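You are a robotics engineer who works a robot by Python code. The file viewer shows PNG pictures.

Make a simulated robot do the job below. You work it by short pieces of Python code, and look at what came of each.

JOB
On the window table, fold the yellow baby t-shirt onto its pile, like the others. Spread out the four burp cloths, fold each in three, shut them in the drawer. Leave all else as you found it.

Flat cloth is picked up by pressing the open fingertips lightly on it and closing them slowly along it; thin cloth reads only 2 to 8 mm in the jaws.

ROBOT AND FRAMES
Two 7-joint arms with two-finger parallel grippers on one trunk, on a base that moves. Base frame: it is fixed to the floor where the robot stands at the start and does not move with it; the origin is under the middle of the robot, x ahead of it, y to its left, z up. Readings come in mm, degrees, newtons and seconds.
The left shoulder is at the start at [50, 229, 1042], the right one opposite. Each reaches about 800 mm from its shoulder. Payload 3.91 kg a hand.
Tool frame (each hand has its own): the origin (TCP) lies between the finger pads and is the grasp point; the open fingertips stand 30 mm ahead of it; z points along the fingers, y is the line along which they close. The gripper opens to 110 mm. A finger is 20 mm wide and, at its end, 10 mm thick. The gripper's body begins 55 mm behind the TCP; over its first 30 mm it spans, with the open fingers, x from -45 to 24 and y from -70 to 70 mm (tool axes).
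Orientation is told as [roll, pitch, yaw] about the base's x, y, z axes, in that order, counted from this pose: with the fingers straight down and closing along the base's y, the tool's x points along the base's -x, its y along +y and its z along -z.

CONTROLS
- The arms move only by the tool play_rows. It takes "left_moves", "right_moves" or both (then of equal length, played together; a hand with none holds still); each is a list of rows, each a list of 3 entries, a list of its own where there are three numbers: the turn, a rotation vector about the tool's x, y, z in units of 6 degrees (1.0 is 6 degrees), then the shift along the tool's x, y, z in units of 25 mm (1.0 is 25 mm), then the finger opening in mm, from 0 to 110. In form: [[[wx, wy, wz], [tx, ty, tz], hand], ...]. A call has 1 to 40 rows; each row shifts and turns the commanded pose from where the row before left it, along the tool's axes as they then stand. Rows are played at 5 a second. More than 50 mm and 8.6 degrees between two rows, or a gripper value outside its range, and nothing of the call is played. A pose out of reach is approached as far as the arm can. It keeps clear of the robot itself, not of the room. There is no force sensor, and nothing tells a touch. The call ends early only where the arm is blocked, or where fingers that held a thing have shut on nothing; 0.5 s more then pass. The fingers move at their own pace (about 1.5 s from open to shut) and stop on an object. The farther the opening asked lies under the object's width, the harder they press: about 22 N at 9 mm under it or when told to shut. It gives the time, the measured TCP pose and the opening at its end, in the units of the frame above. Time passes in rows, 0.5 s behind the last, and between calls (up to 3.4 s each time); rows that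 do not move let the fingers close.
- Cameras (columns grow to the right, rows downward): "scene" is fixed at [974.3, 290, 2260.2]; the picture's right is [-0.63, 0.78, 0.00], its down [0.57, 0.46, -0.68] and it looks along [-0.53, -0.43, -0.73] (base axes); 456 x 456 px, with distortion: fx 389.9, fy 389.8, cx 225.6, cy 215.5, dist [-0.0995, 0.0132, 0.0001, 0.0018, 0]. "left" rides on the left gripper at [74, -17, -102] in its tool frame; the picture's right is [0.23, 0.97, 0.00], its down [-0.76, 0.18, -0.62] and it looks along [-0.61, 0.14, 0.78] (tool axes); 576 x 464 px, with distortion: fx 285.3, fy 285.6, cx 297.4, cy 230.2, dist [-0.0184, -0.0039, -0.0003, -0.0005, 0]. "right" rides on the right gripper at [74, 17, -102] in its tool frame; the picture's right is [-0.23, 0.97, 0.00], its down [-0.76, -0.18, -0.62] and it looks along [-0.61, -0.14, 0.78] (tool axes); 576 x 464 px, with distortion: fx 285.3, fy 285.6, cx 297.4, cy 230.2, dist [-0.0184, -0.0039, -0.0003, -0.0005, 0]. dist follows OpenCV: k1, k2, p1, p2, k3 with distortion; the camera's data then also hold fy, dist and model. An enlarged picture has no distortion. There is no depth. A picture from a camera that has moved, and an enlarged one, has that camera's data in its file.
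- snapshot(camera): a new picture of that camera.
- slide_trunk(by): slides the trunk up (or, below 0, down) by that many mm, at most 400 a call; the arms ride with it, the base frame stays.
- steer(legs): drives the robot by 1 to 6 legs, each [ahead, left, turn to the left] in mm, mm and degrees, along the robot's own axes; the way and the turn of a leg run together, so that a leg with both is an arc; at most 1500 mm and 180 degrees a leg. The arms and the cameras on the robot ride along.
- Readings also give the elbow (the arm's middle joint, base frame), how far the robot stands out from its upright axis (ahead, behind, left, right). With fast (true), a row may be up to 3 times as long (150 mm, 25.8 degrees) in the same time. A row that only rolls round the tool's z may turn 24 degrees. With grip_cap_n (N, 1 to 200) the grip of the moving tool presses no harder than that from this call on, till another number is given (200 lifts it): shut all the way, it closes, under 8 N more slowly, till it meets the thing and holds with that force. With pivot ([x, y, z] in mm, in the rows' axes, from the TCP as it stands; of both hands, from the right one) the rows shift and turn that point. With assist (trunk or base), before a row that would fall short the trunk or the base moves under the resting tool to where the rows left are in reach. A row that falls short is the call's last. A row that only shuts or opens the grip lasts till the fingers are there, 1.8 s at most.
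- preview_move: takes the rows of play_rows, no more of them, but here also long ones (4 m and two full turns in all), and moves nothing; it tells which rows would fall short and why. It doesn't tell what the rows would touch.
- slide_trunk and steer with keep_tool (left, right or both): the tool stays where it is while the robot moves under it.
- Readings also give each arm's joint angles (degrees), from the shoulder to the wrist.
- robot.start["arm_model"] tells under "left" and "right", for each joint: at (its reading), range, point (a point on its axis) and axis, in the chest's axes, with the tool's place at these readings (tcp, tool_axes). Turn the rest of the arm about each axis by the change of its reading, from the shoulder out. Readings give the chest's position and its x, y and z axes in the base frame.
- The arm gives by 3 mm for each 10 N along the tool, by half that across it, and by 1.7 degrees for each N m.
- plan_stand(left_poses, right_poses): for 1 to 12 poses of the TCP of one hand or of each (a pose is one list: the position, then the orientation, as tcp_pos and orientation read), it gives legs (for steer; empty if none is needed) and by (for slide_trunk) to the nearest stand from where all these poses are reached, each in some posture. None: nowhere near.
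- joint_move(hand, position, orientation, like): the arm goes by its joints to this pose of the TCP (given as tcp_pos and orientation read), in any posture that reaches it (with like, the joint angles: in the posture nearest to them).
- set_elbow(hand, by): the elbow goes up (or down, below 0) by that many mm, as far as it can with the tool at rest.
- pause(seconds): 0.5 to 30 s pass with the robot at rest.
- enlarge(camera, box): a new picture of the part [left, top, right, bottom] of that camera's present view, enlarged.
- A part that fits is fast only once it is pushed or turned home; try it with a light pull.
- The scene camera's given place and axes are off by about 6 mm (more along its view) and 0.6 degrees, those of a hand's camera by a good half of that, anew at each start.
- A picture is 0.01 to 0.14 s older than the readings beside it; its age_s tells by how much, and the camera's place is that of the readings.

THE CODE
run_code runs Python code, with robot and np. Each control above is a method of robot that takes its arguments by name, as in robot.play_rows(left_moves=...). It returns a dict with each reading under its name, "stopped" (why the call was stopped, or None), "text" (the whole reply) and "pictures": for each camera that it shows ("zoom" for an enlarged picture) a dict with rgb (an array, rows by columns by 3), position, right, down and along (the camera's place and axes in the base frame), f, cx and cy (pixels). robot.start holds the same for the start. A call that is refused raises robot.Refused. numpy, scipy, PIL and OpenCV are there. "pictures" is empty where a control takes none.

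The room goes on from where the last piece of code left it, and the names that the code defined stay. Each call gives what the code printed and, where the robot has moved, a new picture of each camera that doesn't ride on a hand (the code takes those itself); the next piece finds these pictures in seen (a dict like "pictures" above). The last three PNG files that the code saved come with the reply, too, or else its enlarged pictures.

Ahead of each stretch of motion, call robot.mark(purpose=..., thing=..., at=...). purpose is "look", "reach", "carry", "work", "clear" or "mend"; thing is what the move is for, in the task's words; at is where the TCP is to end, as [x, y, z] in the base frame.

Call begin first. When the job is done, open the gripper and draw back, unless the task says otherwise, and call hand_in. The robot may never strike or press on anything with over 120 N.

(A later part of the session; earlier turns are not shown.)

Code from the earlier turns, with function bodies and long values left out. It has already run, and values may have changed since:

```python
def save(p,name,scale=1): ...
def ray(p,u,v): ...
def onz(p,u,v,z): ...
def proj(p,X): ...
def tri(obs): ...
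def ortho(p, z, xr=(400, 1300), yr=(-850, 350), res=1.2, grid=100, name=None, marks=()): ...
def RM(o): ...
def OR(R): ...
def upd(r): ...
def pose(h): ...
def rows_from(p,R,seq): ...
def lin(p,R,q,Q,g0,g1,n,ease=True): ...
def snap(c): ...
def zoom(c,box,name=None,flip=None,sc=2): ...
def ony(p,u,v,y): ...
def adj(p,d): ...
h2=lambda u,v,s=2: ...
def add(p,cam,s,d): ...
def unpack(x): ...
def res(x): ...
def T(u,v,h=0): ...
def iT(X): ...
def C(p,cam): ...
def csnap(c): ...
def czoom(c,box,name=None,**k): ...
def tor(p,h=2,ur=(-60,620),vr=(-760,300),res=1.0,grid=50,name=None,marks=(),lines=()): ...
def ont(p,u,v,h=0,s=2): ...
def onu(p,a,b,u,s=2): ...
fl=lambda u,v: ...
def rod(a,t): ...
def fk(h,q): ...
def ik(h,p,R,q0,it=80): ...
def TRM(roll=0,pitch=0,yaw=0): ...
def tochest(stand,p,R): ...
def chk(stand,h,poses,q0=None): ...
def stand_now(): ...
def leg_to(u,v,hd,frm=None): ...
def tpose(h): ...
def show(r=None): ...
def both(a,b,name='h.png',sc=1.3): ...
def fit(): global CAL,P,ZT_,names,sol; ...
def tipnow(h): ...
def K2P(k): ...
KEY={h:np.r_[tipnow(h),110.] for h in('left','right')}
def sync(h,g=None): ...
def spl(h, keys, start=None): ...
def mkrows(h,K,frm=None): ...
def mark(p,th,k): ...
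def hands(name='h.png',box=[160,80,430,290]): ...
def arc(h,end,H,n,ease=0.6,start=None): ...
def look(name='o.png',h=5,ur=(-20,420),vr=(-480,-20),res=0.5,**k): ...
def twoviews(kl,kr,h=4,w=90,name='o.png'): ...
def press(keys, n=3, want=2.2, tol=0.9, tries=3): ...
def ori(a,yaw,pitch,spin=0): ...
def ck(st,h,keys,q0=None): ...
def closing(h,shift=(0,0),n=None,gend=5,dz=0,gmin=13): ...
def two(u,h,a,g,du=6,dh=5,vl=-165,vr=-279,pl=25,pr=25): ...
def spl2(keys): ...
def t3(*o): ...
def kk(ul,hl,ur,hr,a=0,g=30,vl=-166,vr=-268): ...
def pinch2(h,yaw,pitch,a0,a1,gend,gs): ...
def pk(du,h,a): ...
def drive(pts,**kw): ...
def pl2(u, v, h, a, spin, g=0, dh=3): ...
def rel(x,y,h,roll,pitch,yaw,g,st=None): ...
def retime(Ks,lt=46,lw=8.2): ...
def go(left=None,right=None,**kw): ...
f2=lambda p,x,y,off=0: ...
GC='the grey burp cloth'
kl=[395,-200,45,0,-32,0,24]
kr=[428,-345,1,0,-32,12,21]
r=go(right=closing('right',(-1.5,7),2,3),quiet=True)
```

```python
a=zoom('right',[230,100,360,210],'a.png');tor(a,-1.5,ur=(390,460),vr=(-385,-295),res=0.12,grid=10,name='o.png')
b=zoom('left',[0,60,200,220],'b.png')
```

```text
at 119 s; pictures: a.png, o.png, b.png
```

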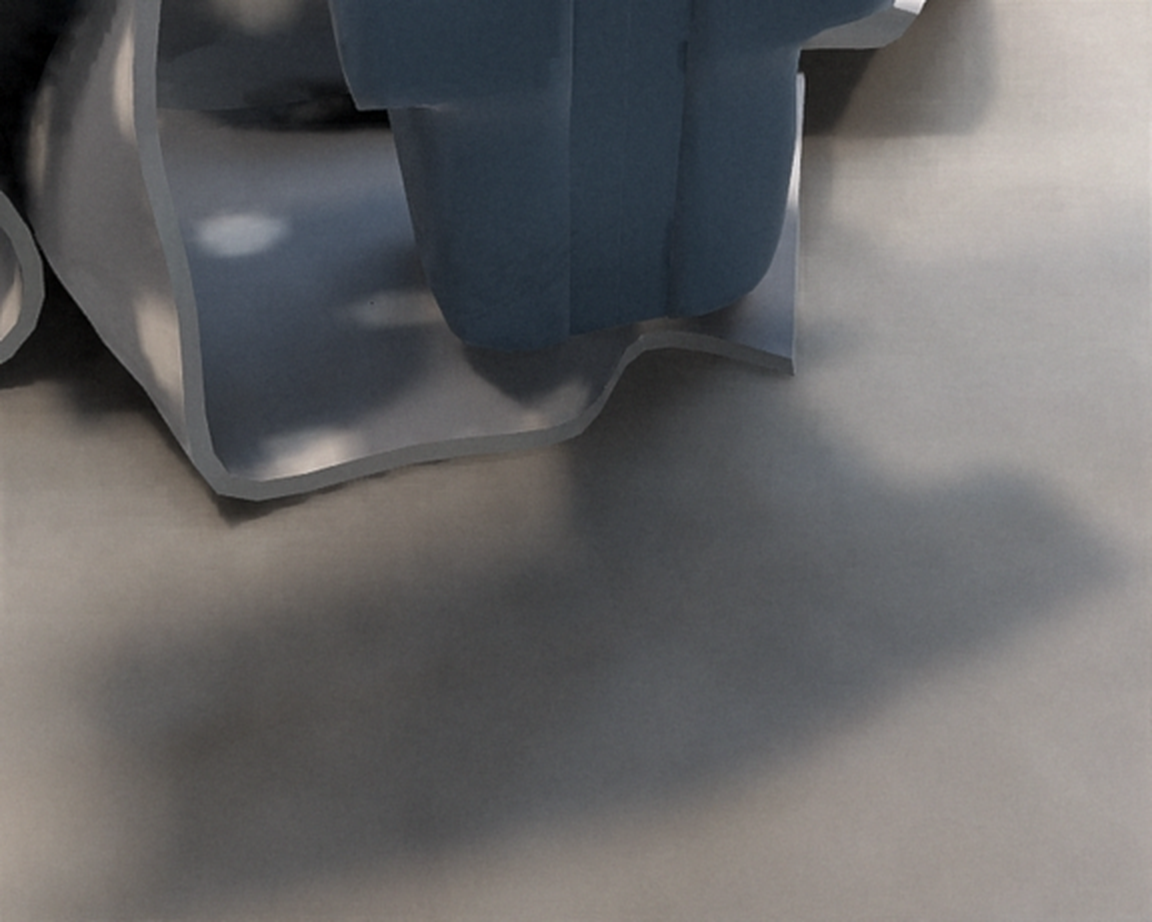

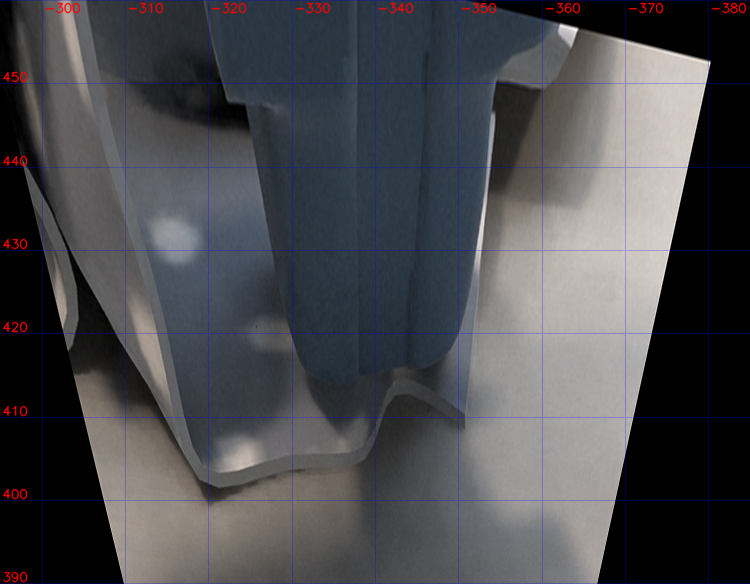

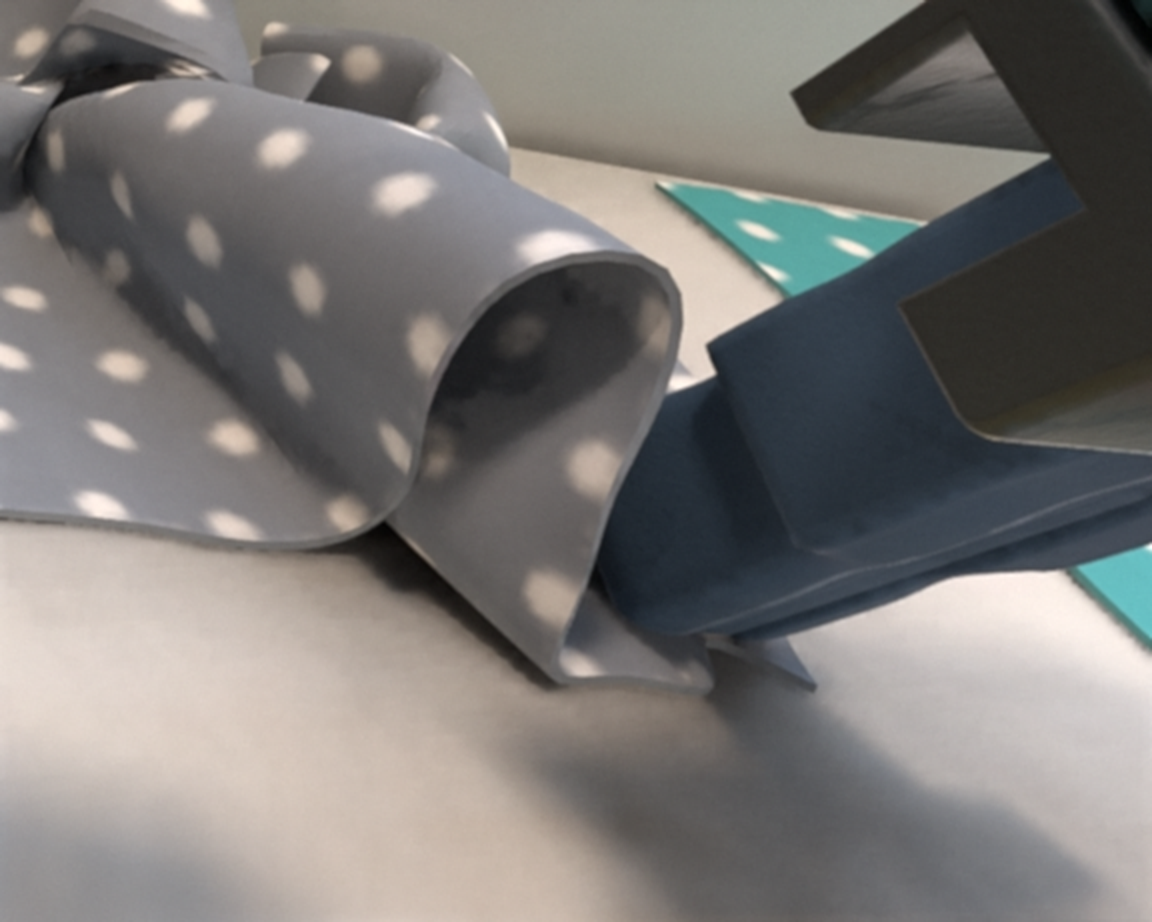

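```python
k=[418,-378,22,0,-32,8,0]
mark('work',GC,k)
r=go(right=spl('right',[(2,[425,-343,12,0,-32,12,0]),(3,k)]))
hands();
```

```text
right 5 rows, max step 16.2 1.9
right tip [ 418.8 -377.8   22.4   -0.1  -32.2    8.2] err [ 0.8  0.2  0.4 -0.1 -0.2  0.2] g 0.0
at 121 s; pictures: scene, h.png
```

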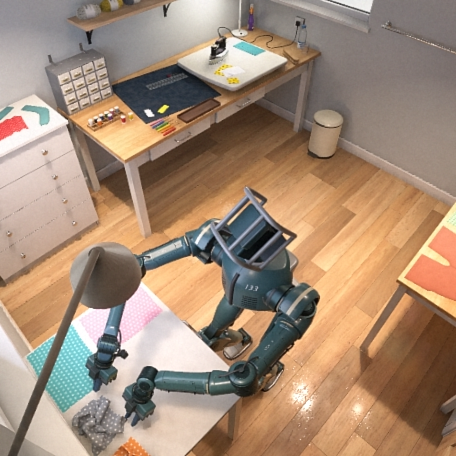

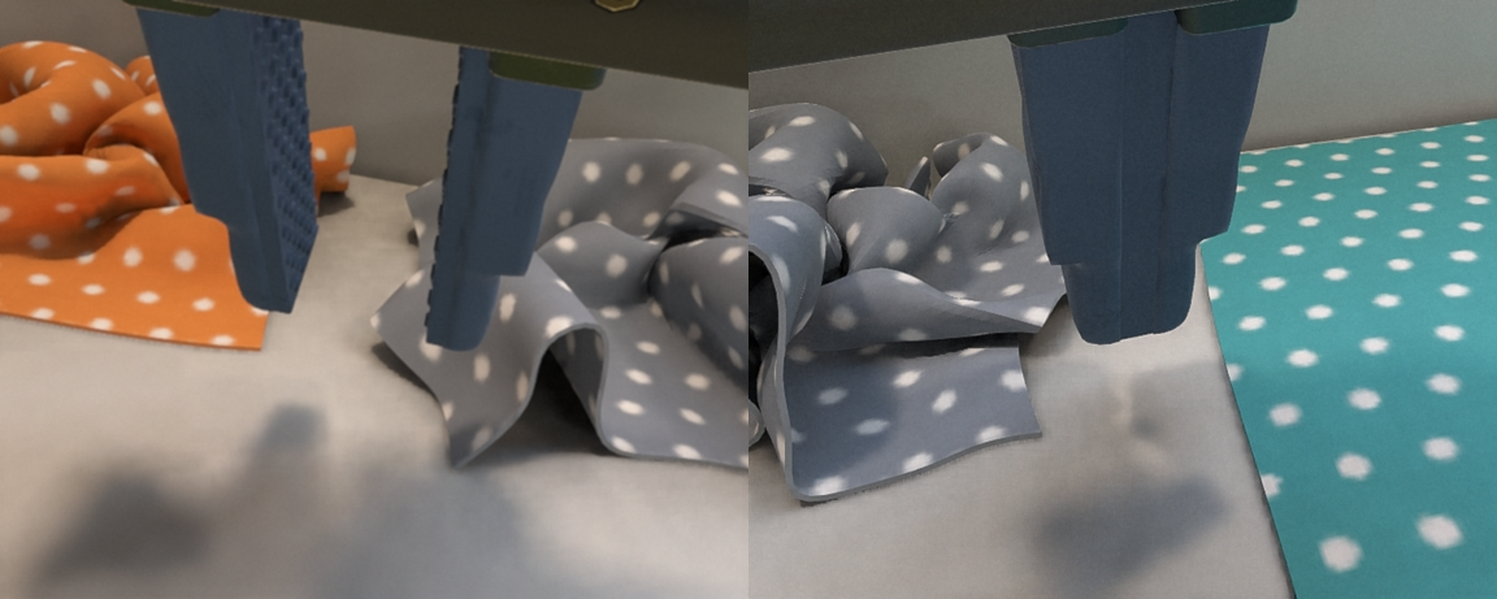

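```python
def closing(h,shift=(0,0),step=4.0,gend=3,dz=0):
    k=KEY[h].copy();g0=k[6];n=int(round((g0-12.5)/step))
    gs=[g0]+list(np.linspace(g0,12.5,n+1)[1:])+[8,4,0,0];out=[]
    for i,g in enumerate(gs):
        gn=gs[min(i+1,len(gs)-1)]
        s=min(1,(g0-max(gn,gend))/(g0-gend));q=k.copy();q[0]+=shift[0]*s;q[1]+=shift[1]*s;q[2]+=dz*s;q[6]=g;out.append(q)
    return np.array(out)
kr=[424,-341,-0.5,0,-22,13,33]
mark('mend',GC,kr)
go(right=spl('right',[(3,[420,-358,14,0,-25,11,33]),(2,[423,-343,7,0,-22,13,33])]),quiet=True)
press(dict(right=kr),n=2,want=2.0)
a=zoom('right',[160,80,430,290]);tor(a,-1.5,ur=(380,470),vr=(-390,-290),res=0.14,grid=10,name='o.png');
```

```text
right tip [ 423.6 -342.5    6.7   -0.1  -22.3   13.1] err [ 0.6  0.5 -0.3 -0.1 -0.3  0.1] g 32.9
right tip [ 425.1 -340.8    1.8   -0.1  -22.4   13. ] err [ 1.1  0.2  2.3 -0.1 -0.4 -0. ] g 32.9
at 123 s; pictures: scene, o.png
```

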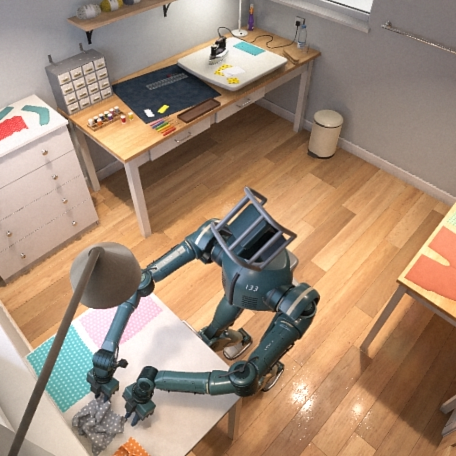

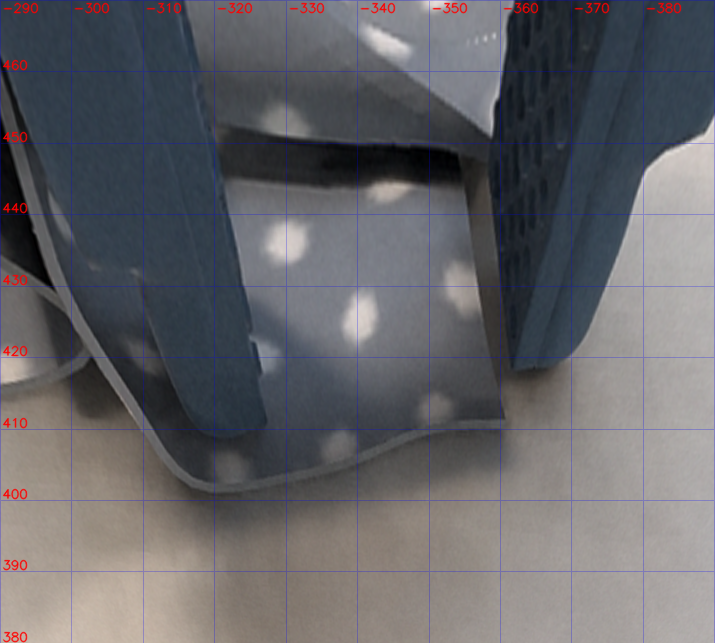

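```python
mark('work',GC,[421,-327,-0.5,0,-22,13,0])
r=go(right=closing('right',(-3.3,14.5)),quiet=True)
hands();
```

```text
right tip [ 421.9 -325.9    1.9    0.   -22.1   13.1] err [ 1.2  0.6  2.4  0.  -0.1  0.1] g 1.9
at 126 s; pictures: scene, h.png
```

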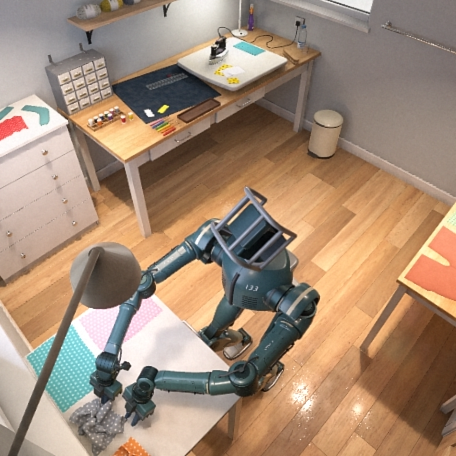

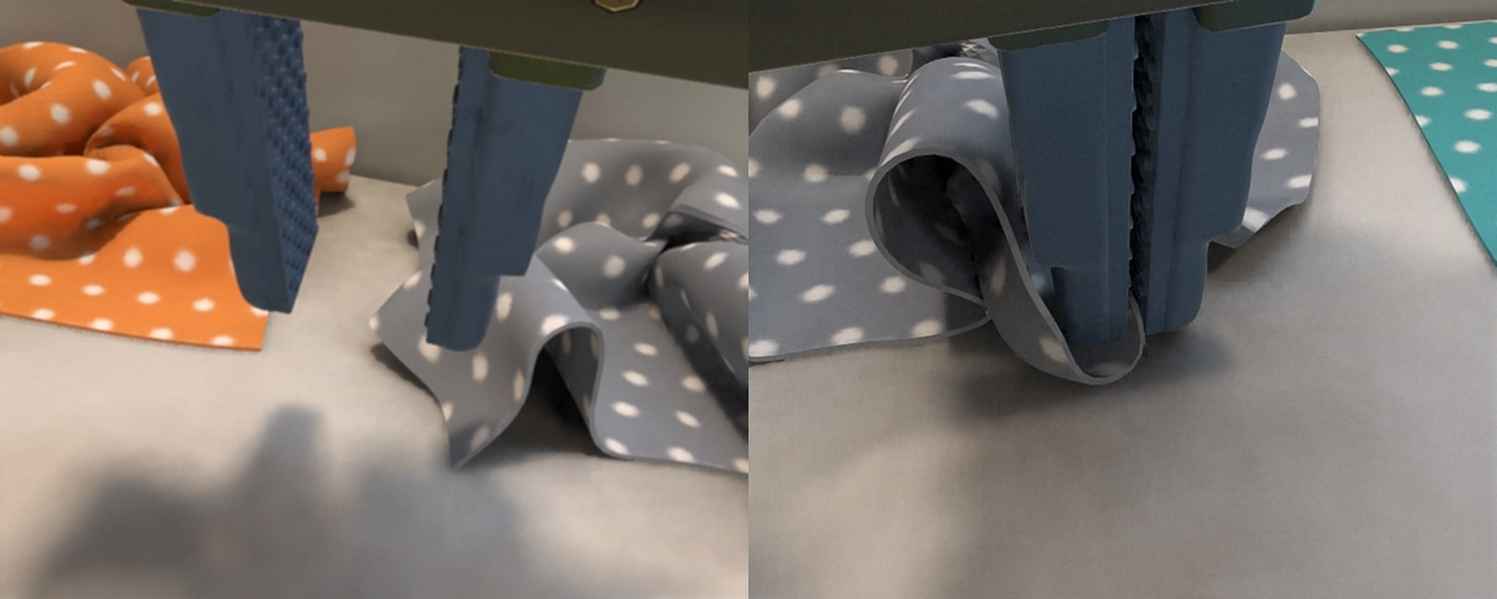

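```python
kl=[388,-228,13,0,-30,0,36];kr=[414,-385,30,0,-28,6,0]
mark('reach',GC,kl)
r=go(left=spl('left',[(2,[393,-202,42,0,-32,0,28]),(4,kl)]),right=spl('right',[(2,[420,-340,16,0,-23,12,0]),(4,kr)]))
a=zoom('left',[160,80,430,290],'a.png',flip=False);b=zoom('right',[330,60,576,260],'b.png',flip=False);GZ=czoom('scene',[80,385,140,440],'c.png')
```

```text
left 6 rows, max step 13.1 0.7
right 6 rows, max step 15.5 2.6
left tip [ 388.1 -227.2   12.3   -0.2  -29.9    0.2] err [ 0.1  0.8 -0.7 -0.2  0.1  0.2] g 36.5
right tip [ 414.8 -384.8   30.     0.1  -27.9    6.2] err [ 0.8  0.2 -0.   0.1  0.1  0.2] g 1.9
at 127 s; pictures: scene, a.png, b.png, c.png
```

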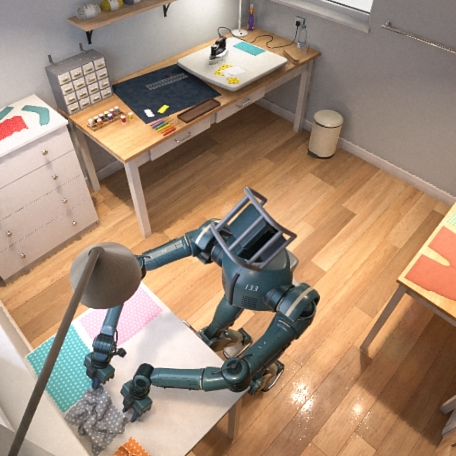

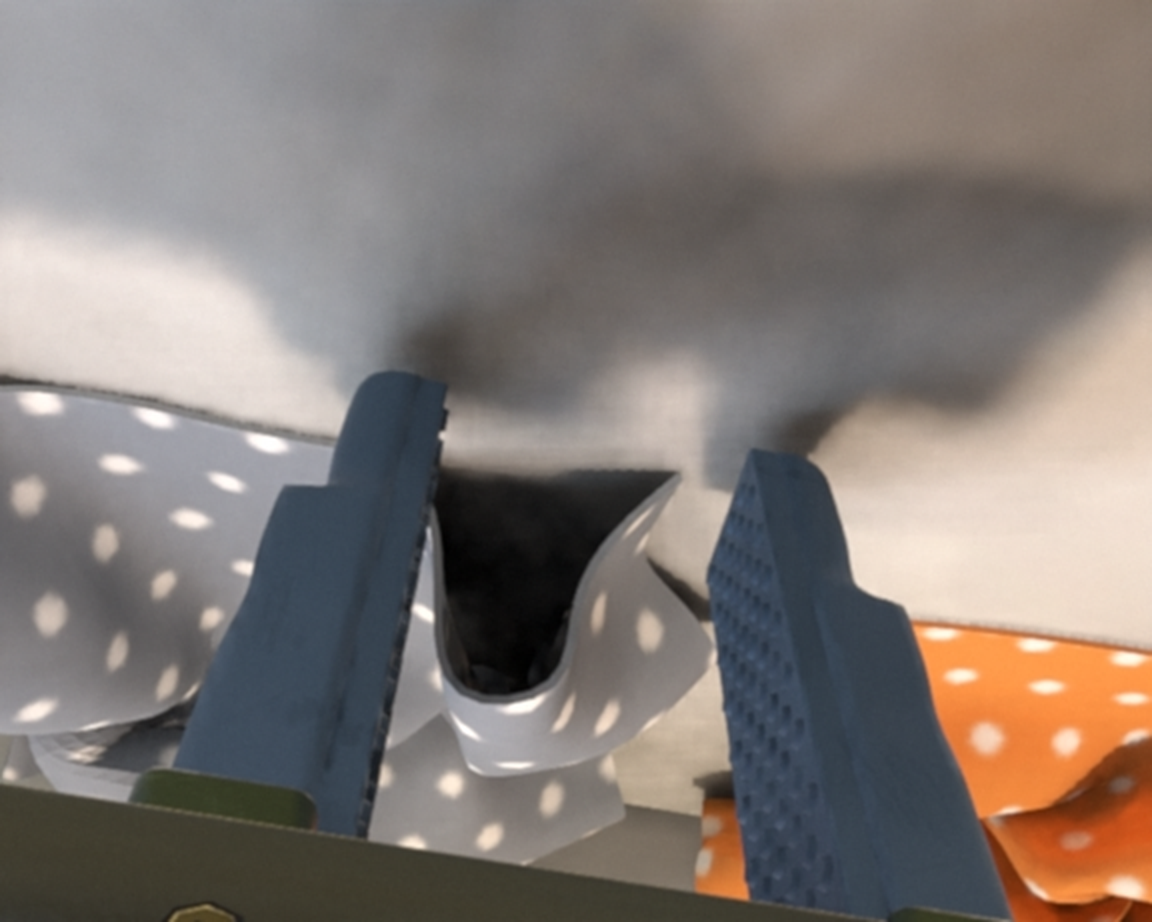

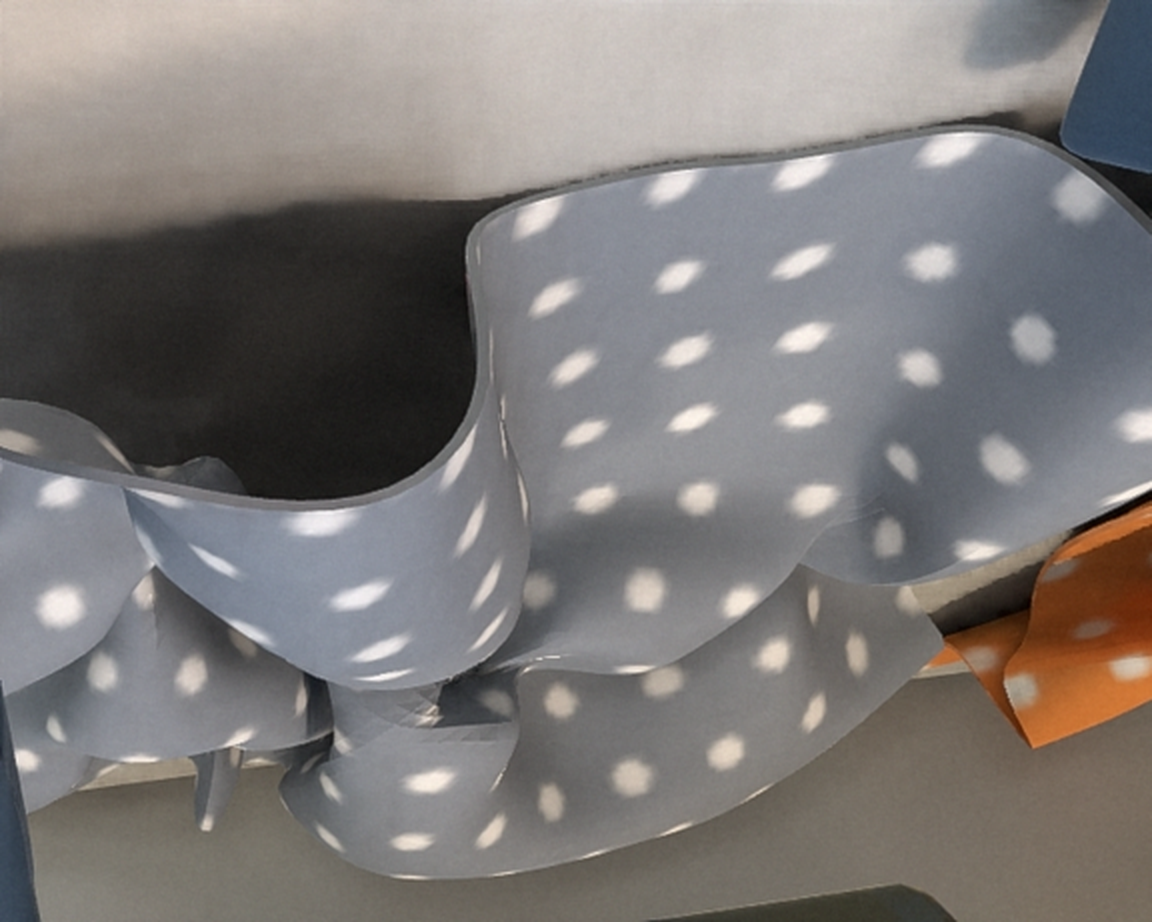

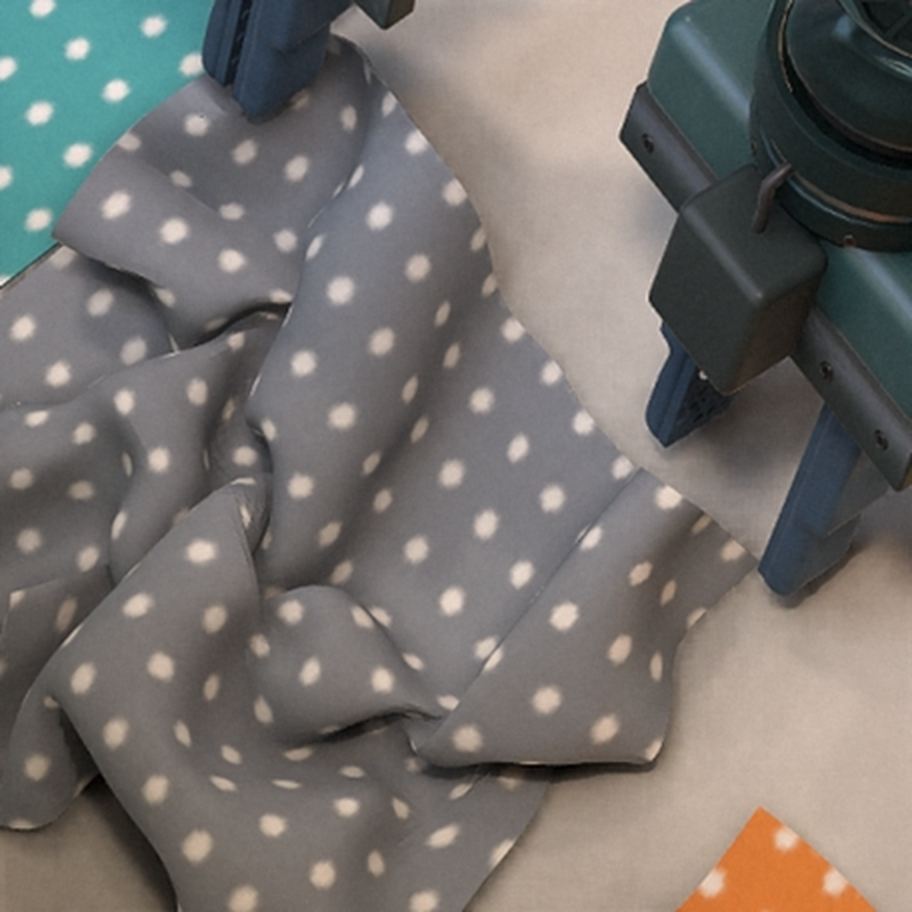

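```python
print('corner',ont(a,681,474,4),'base',ont(a,330,438,4),ont(a,428,500,6),'leftedge',ont(a,648,556,5))
for uu in(404,410,416): print(uu,[onu(a,*uv,uu) for uv in[(600,545),(570,640),(505,698),(445,660),(432,560)]])
print(t3((a,(520,706)),(GZ,(667,496))),t3((a,(681,474)),(GZ,(760,563))))
```

```text
corner [ 396.  -213.8    4. ] base [ 405.5 -261.     4. ] [ 413.7 -246.5    6. ] leftedge [ 419.2 -212.4    5. ]
404 [array([ 404. , -222.3,   12.8]), array([ 404. , -224.7,   27.5]), array([ 404. , -232.1,   37.1]), array([ 404. , -240.5,   33.5]), array([ 404. , -244.4,   19.9])]
410 [array([ 410. , -221.4,    9.6]), array([ 410. , -223.9,   24.9]), array([ 410. , -231.6,   35. ]), array([ 410. , -240.3,   31.2]), array([ 410. , -244.4,   17. ])]
416 [array([ 416. , -220.5,    6.5]), array([ 416. , -223.1,   22.4]), array([ 416. , -231. ,   32.8]), array([ 416. , -240.1,   28.9]), array([ 416. , -244.4,   14.1])]
(array([ 398.4, -230.2,   39.7]), [0.4, 0.4]) (array([ 391.1, -213.9,    6.5]), [1.0, 1.0])
at 127 s; pictures: none, as the robot has not moved
```

```python
kl=[408,-217,10.5,0,-30,0,23]
mark('reach',GC,kl)
K=spl('left',[(2,[391,-218,11,0,-30,0,23]),(3,kl)])
K2=np.array([[408,-219,10.5,0,-30,0,18],[408,-221,10.5,0,-30,0,13],[408,-222,10.5,0,-30,0,8],[408,-222,10.5,0,-30,0,0],[408,-222,10.5,0,-30,0,0]])
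r=go(left=np.vstack([K,[kl],K2]))
hands();
```

```text
left 11 rows, max step 7.7 0
left tip [ 407.9 -221.1   10.5    0.   -30.     0.1] err [-0.1  0.9  0.   0.   0.   0.1] g 1.9
at 130 s; pictures: scene, h.png
```

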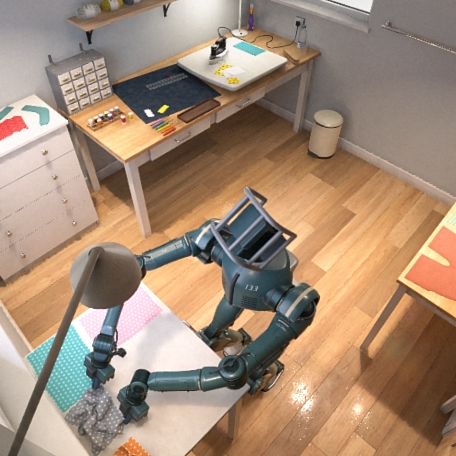

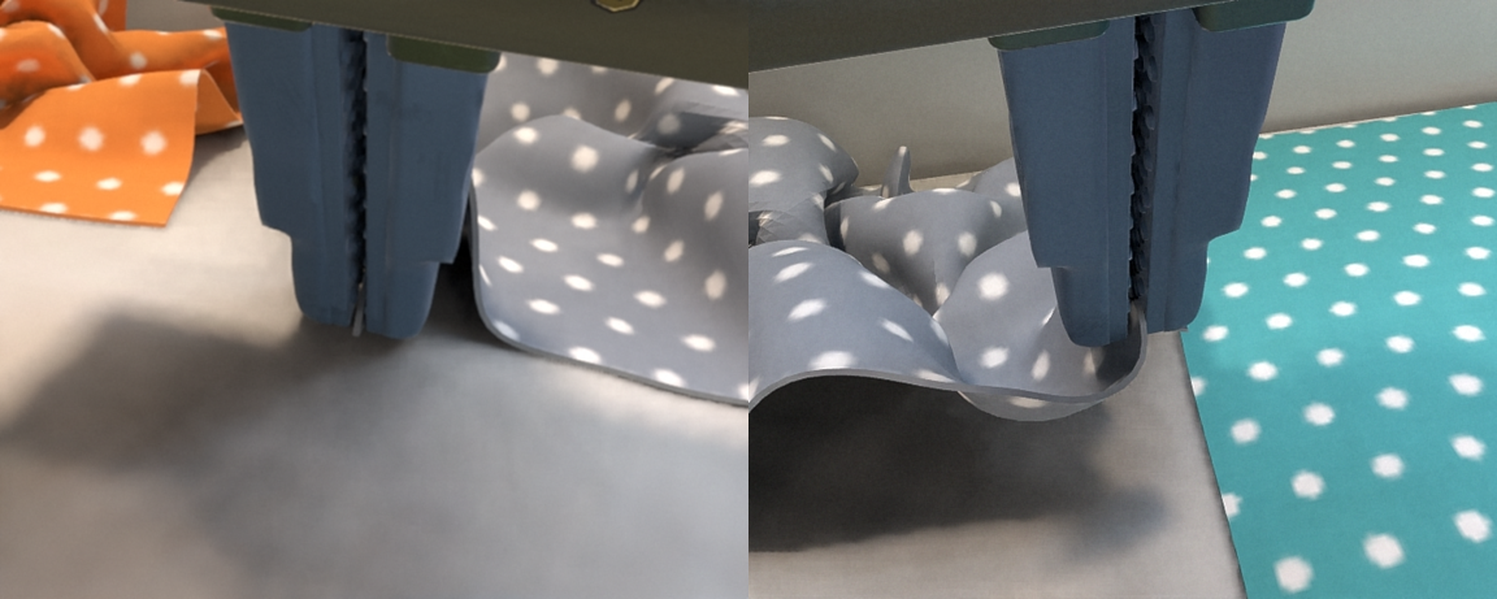

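```python
kl=[262,-192,262,0,-30,0,0];kr=[256,-424,256,0,-30,0,0]
mark('carry',GC,kl)
r=go(left=spl('left',[(4,[392,-210,80,0,-30,0,0]),(5,[335,-196,190,0,-30,0,0]),(4,kl)]),right=spl('right',[(4,[392,-408,82,0,-29,4,0]),(5,[330,-422,186,0,-30,1,0]),(4,kr)]))
both(snap('left'),snap('right'));GZ=czoom('scene',[60,300,220,456],'c.png')
```

```text
left 13 rows, max step 33.8 0
right 13 rows, max step 33.5 0.7
left tip [ 260.6 -194.6  262.2    0.2  -29.9   -0.6] err [-1.4 -2.6  0.2  0.2  0.1 -0.6] g 1.9
right tip [ 256.2 -421.6  257.2    0.7  -30.1   -0.1] err [ 0.2  2.4  1.2  0.7 -0.1 -0.1] g 1.9
at 135 s; pictures: scene, h.png, c.png
```

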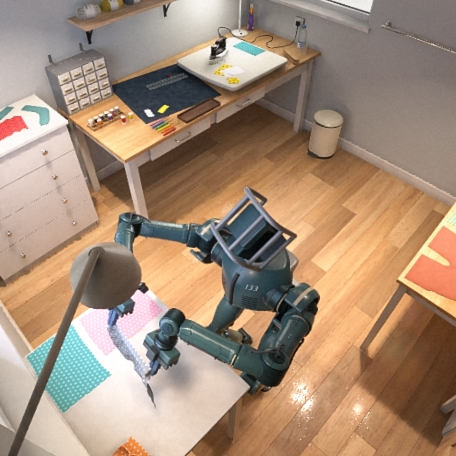

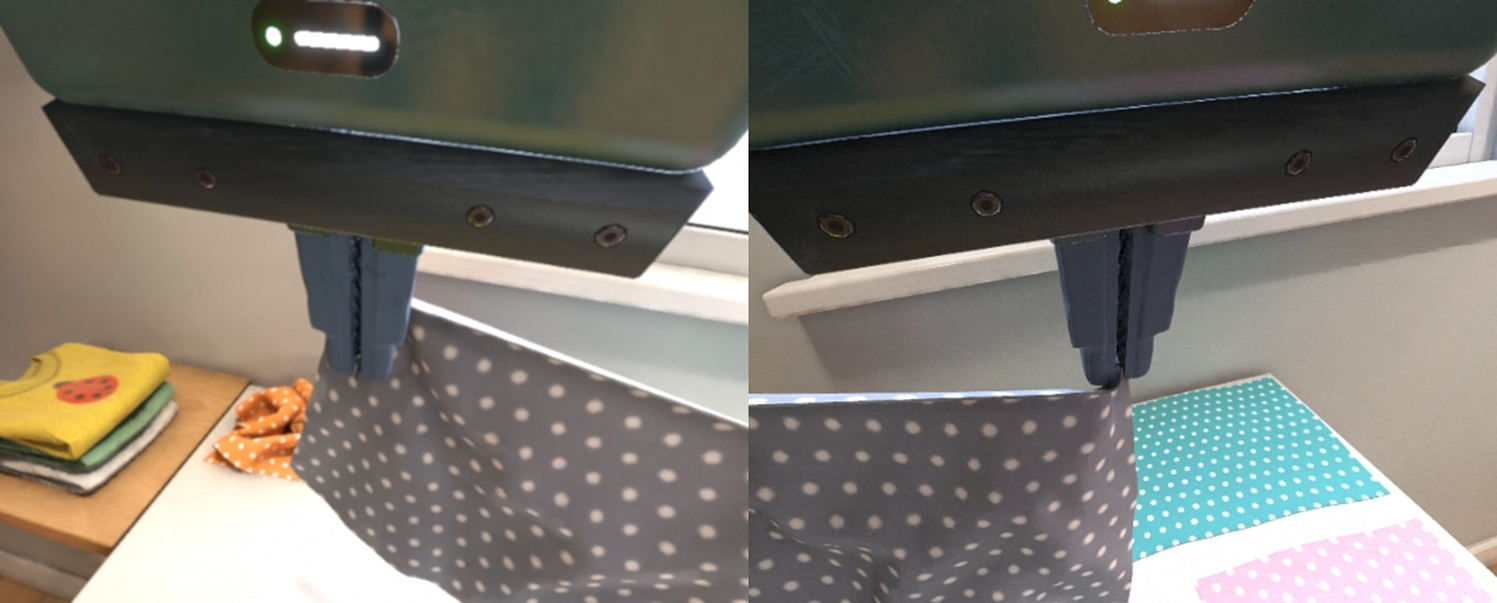

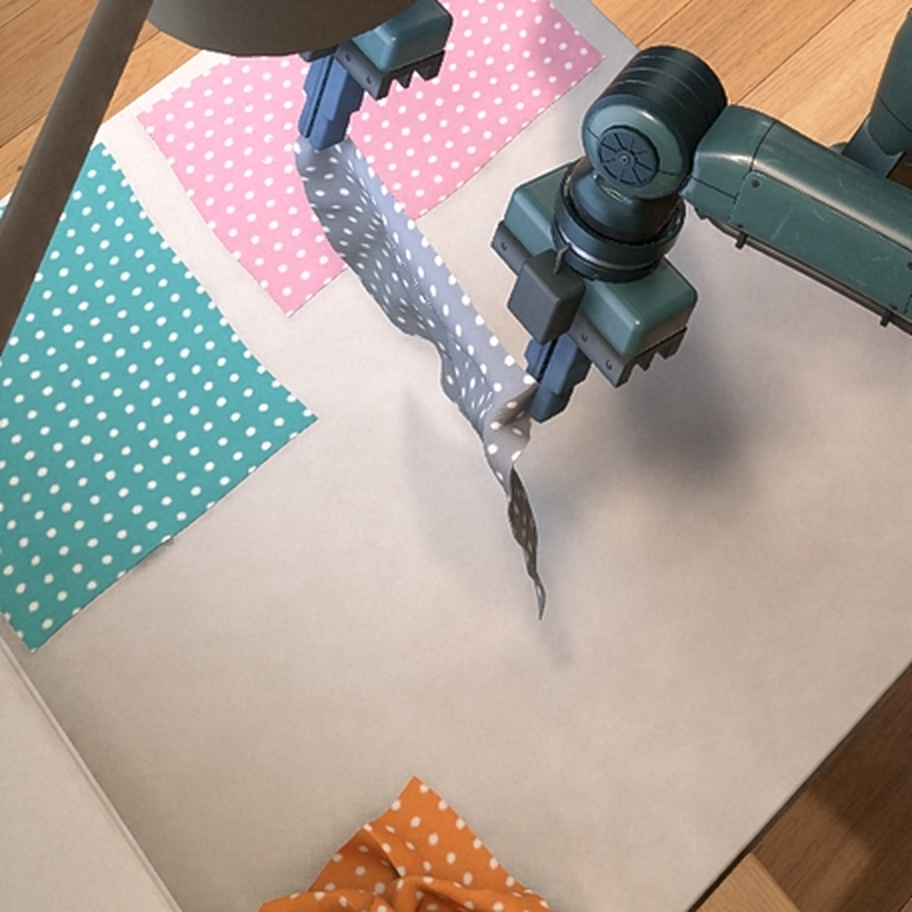

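```python
kl=[44,-196,15,20,-14,0,0];kr=[36,-420,8,20,-14,0,0]
mark('work',GC,kr)
r=go(left=spl('left',[(4,[244,-196,195,2,-28,0,0]),(5,[160,-196,100,8,-22,0,0]),(4,[84,-196,36,16,-16,0,0]),(3,kl)]),
     right=spl('right',[(4,[238,-420,185,2,-28,0,0]),(5,[152,-420,90,8,-22,0,0]),(4,[76,-420,27,16,-16,0,0]),(3,kr)]))
if r: both(snap('left'),snap('right'));ZS=look(h=2,ur=(-20,340),vr=(-520,-100))
```

```text
left 16 rows, max step 27.2 2.7
right 16 rows, max step 27.4 2.7
left tip [  44.1 -195.8   15.2   19.8  -14.1    0.1] err [ 0.1  0.2  0.2 -0.2 -0.1  0.1] g 1.9
right tip [  37.3 -419.3    7.9   20.   -14.3   -0.2] err [ 1.3  0.7 -0.1  0.  -0.3 -0.2] g 1.9
at 140 s; pictures: scene, h.png, o.png
```

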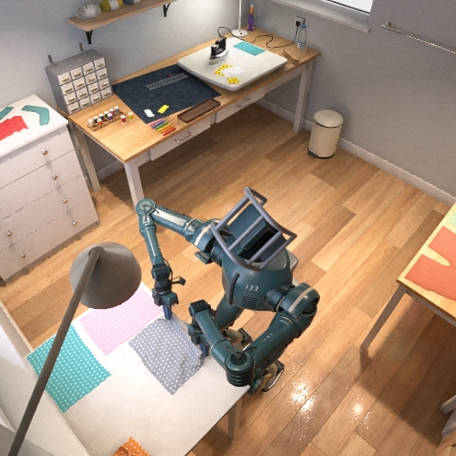

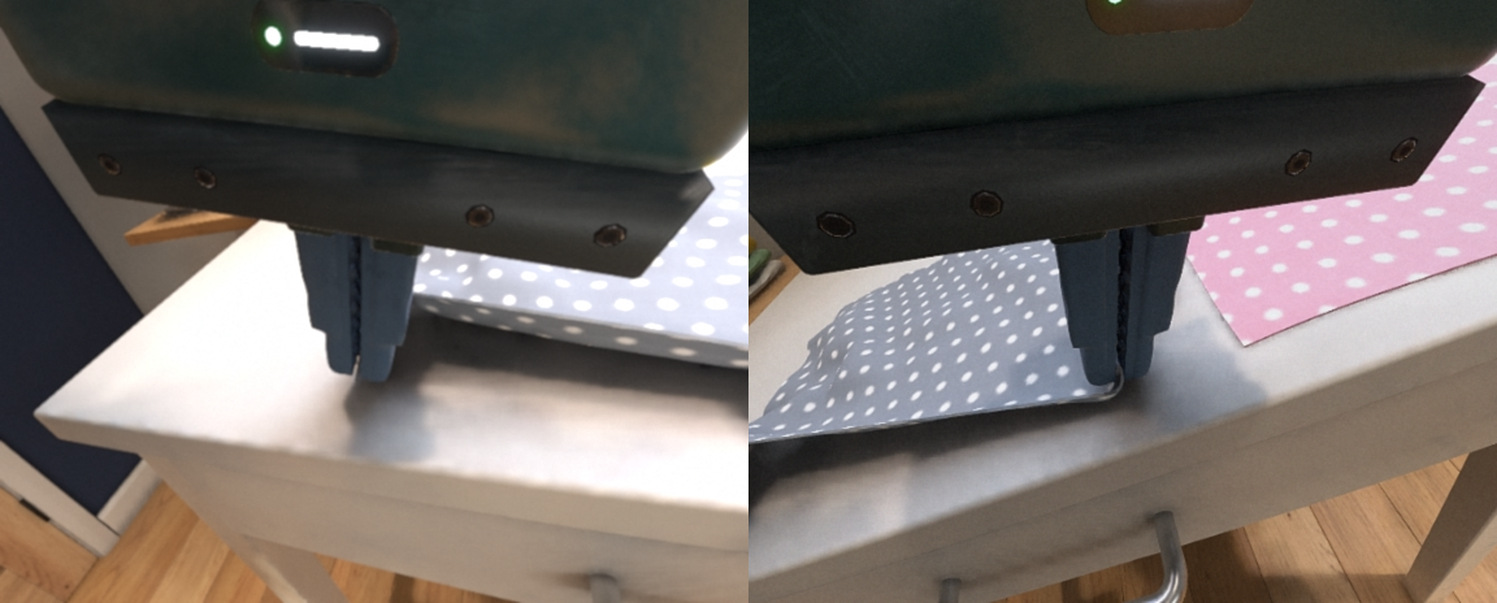

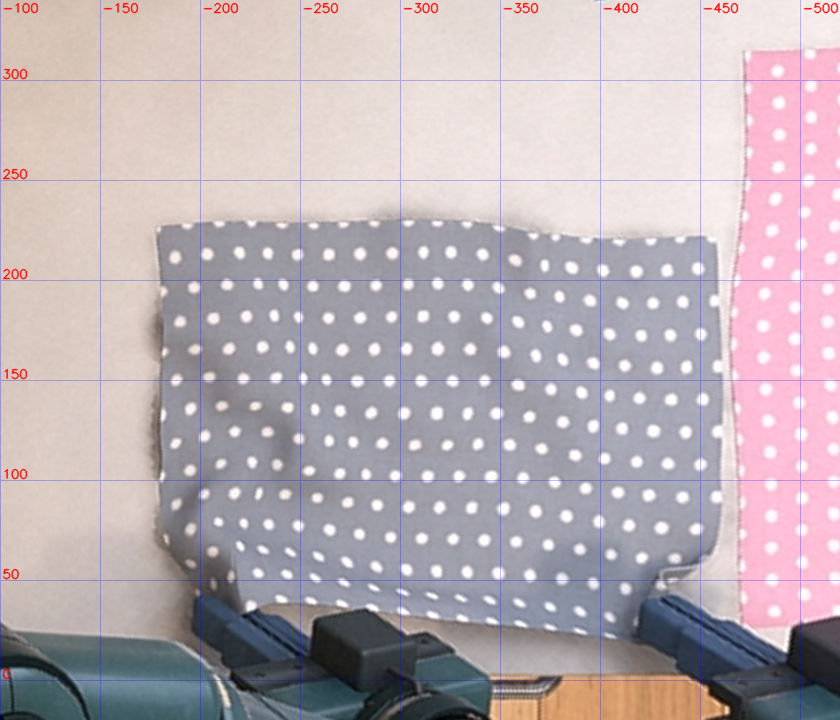

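```python
mark('clear',GC,[60,-425,80,0,-15,0,33])
Kl=spl('left',[(3,[38,-190,15,16,-14,0,26]),(3,[10,-176,24,8,-14,0,30]),(4,[40,-140,85,0,-15,0,33])])
Kr=spl('right',[(3,[36,-430,11,14,-14,0,26]),(3,[34,-458,16,6,-14,0,30]),(4,[60,-425,85,0,-15,0,33])])
for K in(Kl,Kr): K[:,6]=[15,22,28,33,33,33,33,33,33,33]
r=go(left=Kl,right=Kr)
if r: both(snap('left'),snap('right'));ZS=look(h=2,ur=(-20,340),vr=(-520,-100))
```

```text
left 10 rows, max step 26.6 2.9
right 10 rows, max step 28.0 2.9
PREVIEW: right hand would fall short: row 4, 6 (row 4: joint 4 at its end (1 is at the shoulder); short by 8.0 mm and 3.0 degrees; another posture of the arm reaches the last pose; with assist the robot looks for a place from which the rows are in reach)
at 140 s; pictures: scene
```

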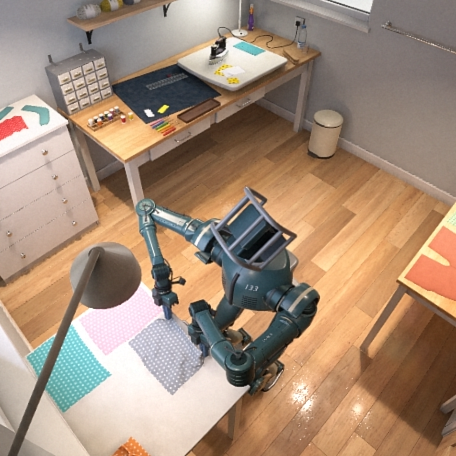

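```python
Kl=spl('left',[(3,[38,-190,15,16,-12,0,26]),(3,[12,-176,24,8,-6,0,30]),(4,[70,-140,85,0,-8,0,33])])
Kr=spl('right',[(3,[37,-430,11,16,-7,0,26]),(3,[40,-456,17,10,0,0,30]),(4,[90,-425,85,0,-6,0,33])])
for K in(Kl,Kr): K[:,6]=[15,22,28,33,33,33,33,33,33,33]
r=go(left=Kl,right=Kr)
if r: both(snap('left'),snap('right'));ZS=look(h=2,ur=(-20,340),vr=(-520,-100));show(r)
```

```text
left 10 rows, max step 31.5 4.0
right 10 rows, max step 30.8 3.9
left tip [  69.8 -139.9   85.2   -0.    -7.9    0.2] err [-0.2  0.1  0.2  0.   0.1  0.2] g 33.1
right tip [  90.5 -424.4   85.5    0.1   -6.2   -0. ] err [ 0.5  0.6  0.5  0.1 -0.2 -0. ] g 32.6
left [  65.7 -139.9  114.9] [-0.  -7.9  0.2] g 33.1 j [105  34 -96 127 -86  85 -87] el [ 30. 160. 330.]
right [  87.2 -424.4  115.3] [ 0.1 -6.2 -0. ] g 32.6 j [  99   57  -91  128  -88   90 -109] el [ -47. -702.  290.]
stand [-281.2 -221.8   -0.1 1042.5] t 142.5
at 143 s; pictures: scene, h.png, o.png
```

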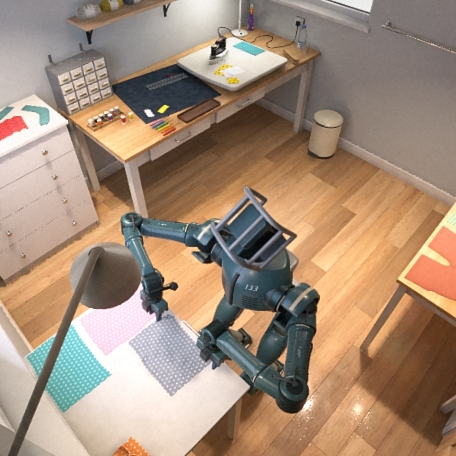

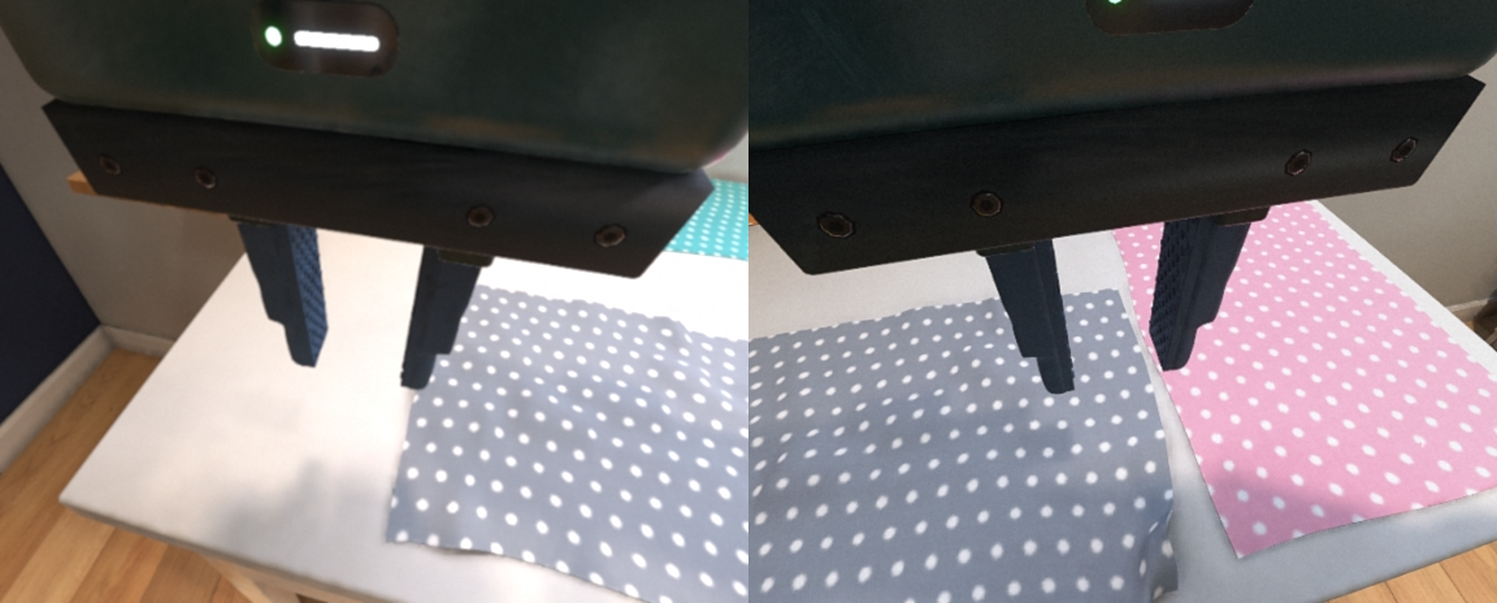

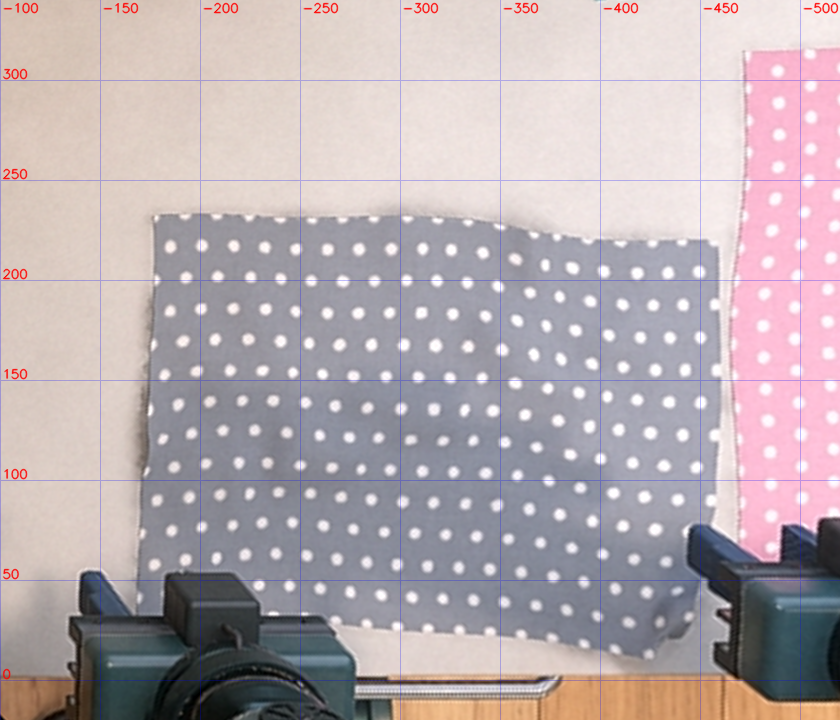

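```python
zoom('right',[100,0,300,150],'c.png')
OC='the orange burp cloth'
kr=[432,-150,20,0,-26,0,34];kl=[385,10,40,0,-26,0,34]
mark('reach',OC,kr)
r=drive([(-268,-118,0)])
r=go(left=spl('left',[(11,kl)]),right=spl('right',[(8,[380,-170,60,0,-22,0,34]),(3,kr)]))
if r:
    show(r);twoviews([420,-30,0,0,-26,0,34],[432,-150,0,0,-26,0,34],h=0,w=60);both(snap('left'),snap('right'))
```

```text
left [ 78.2 -35.3 113.8] [ 0.  -7.9  0.4] g 33.1 j [105  34 -96 127 -87  84 -87] el [ 43. 264. 329.]
right [ 101.3 -319.7  114.9] [ 0.1 -6.2  0.1] g 32.6 j [  99   57  -91  128  -88   90 -109] el [ -32. -598.  289.]
stand [-266.  -120.7    0.1 1042.5] t 144.3
left 12 rows, max step 31.1 1.9
right 12 rows, max step 43.4 2.2
left tip [385.    9.9  40.1  -0.1 -26.   -0. ] err [ 0.  -0.1  0.1 -0.1  0.  -0. ] g 33.1
right tip [ 431.6 -149.7   19.7    0.1  -25.9   -0.2] err [-0.4  0.3 -0.3  0.1  0.1 -0.2] g 32.6
left [371.9  10.   67.1] [ -0.1 -26.   -0. ] g 33.1 j [  94   24 -101   72 -104   65 -126] el [ 73. 217. 278.]
right [ 418.5 -149.7   46.7] [  0.1 -25.9  -0.2] g 32.6 j [  87   -1  -95   39 -106   65 -136] el [  93. -324.  245.]
stand [-266.  -120.3    0.1 1042.7] t 147.2
at 147 s; pictures: scene, c.png, o.png, h.png
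```

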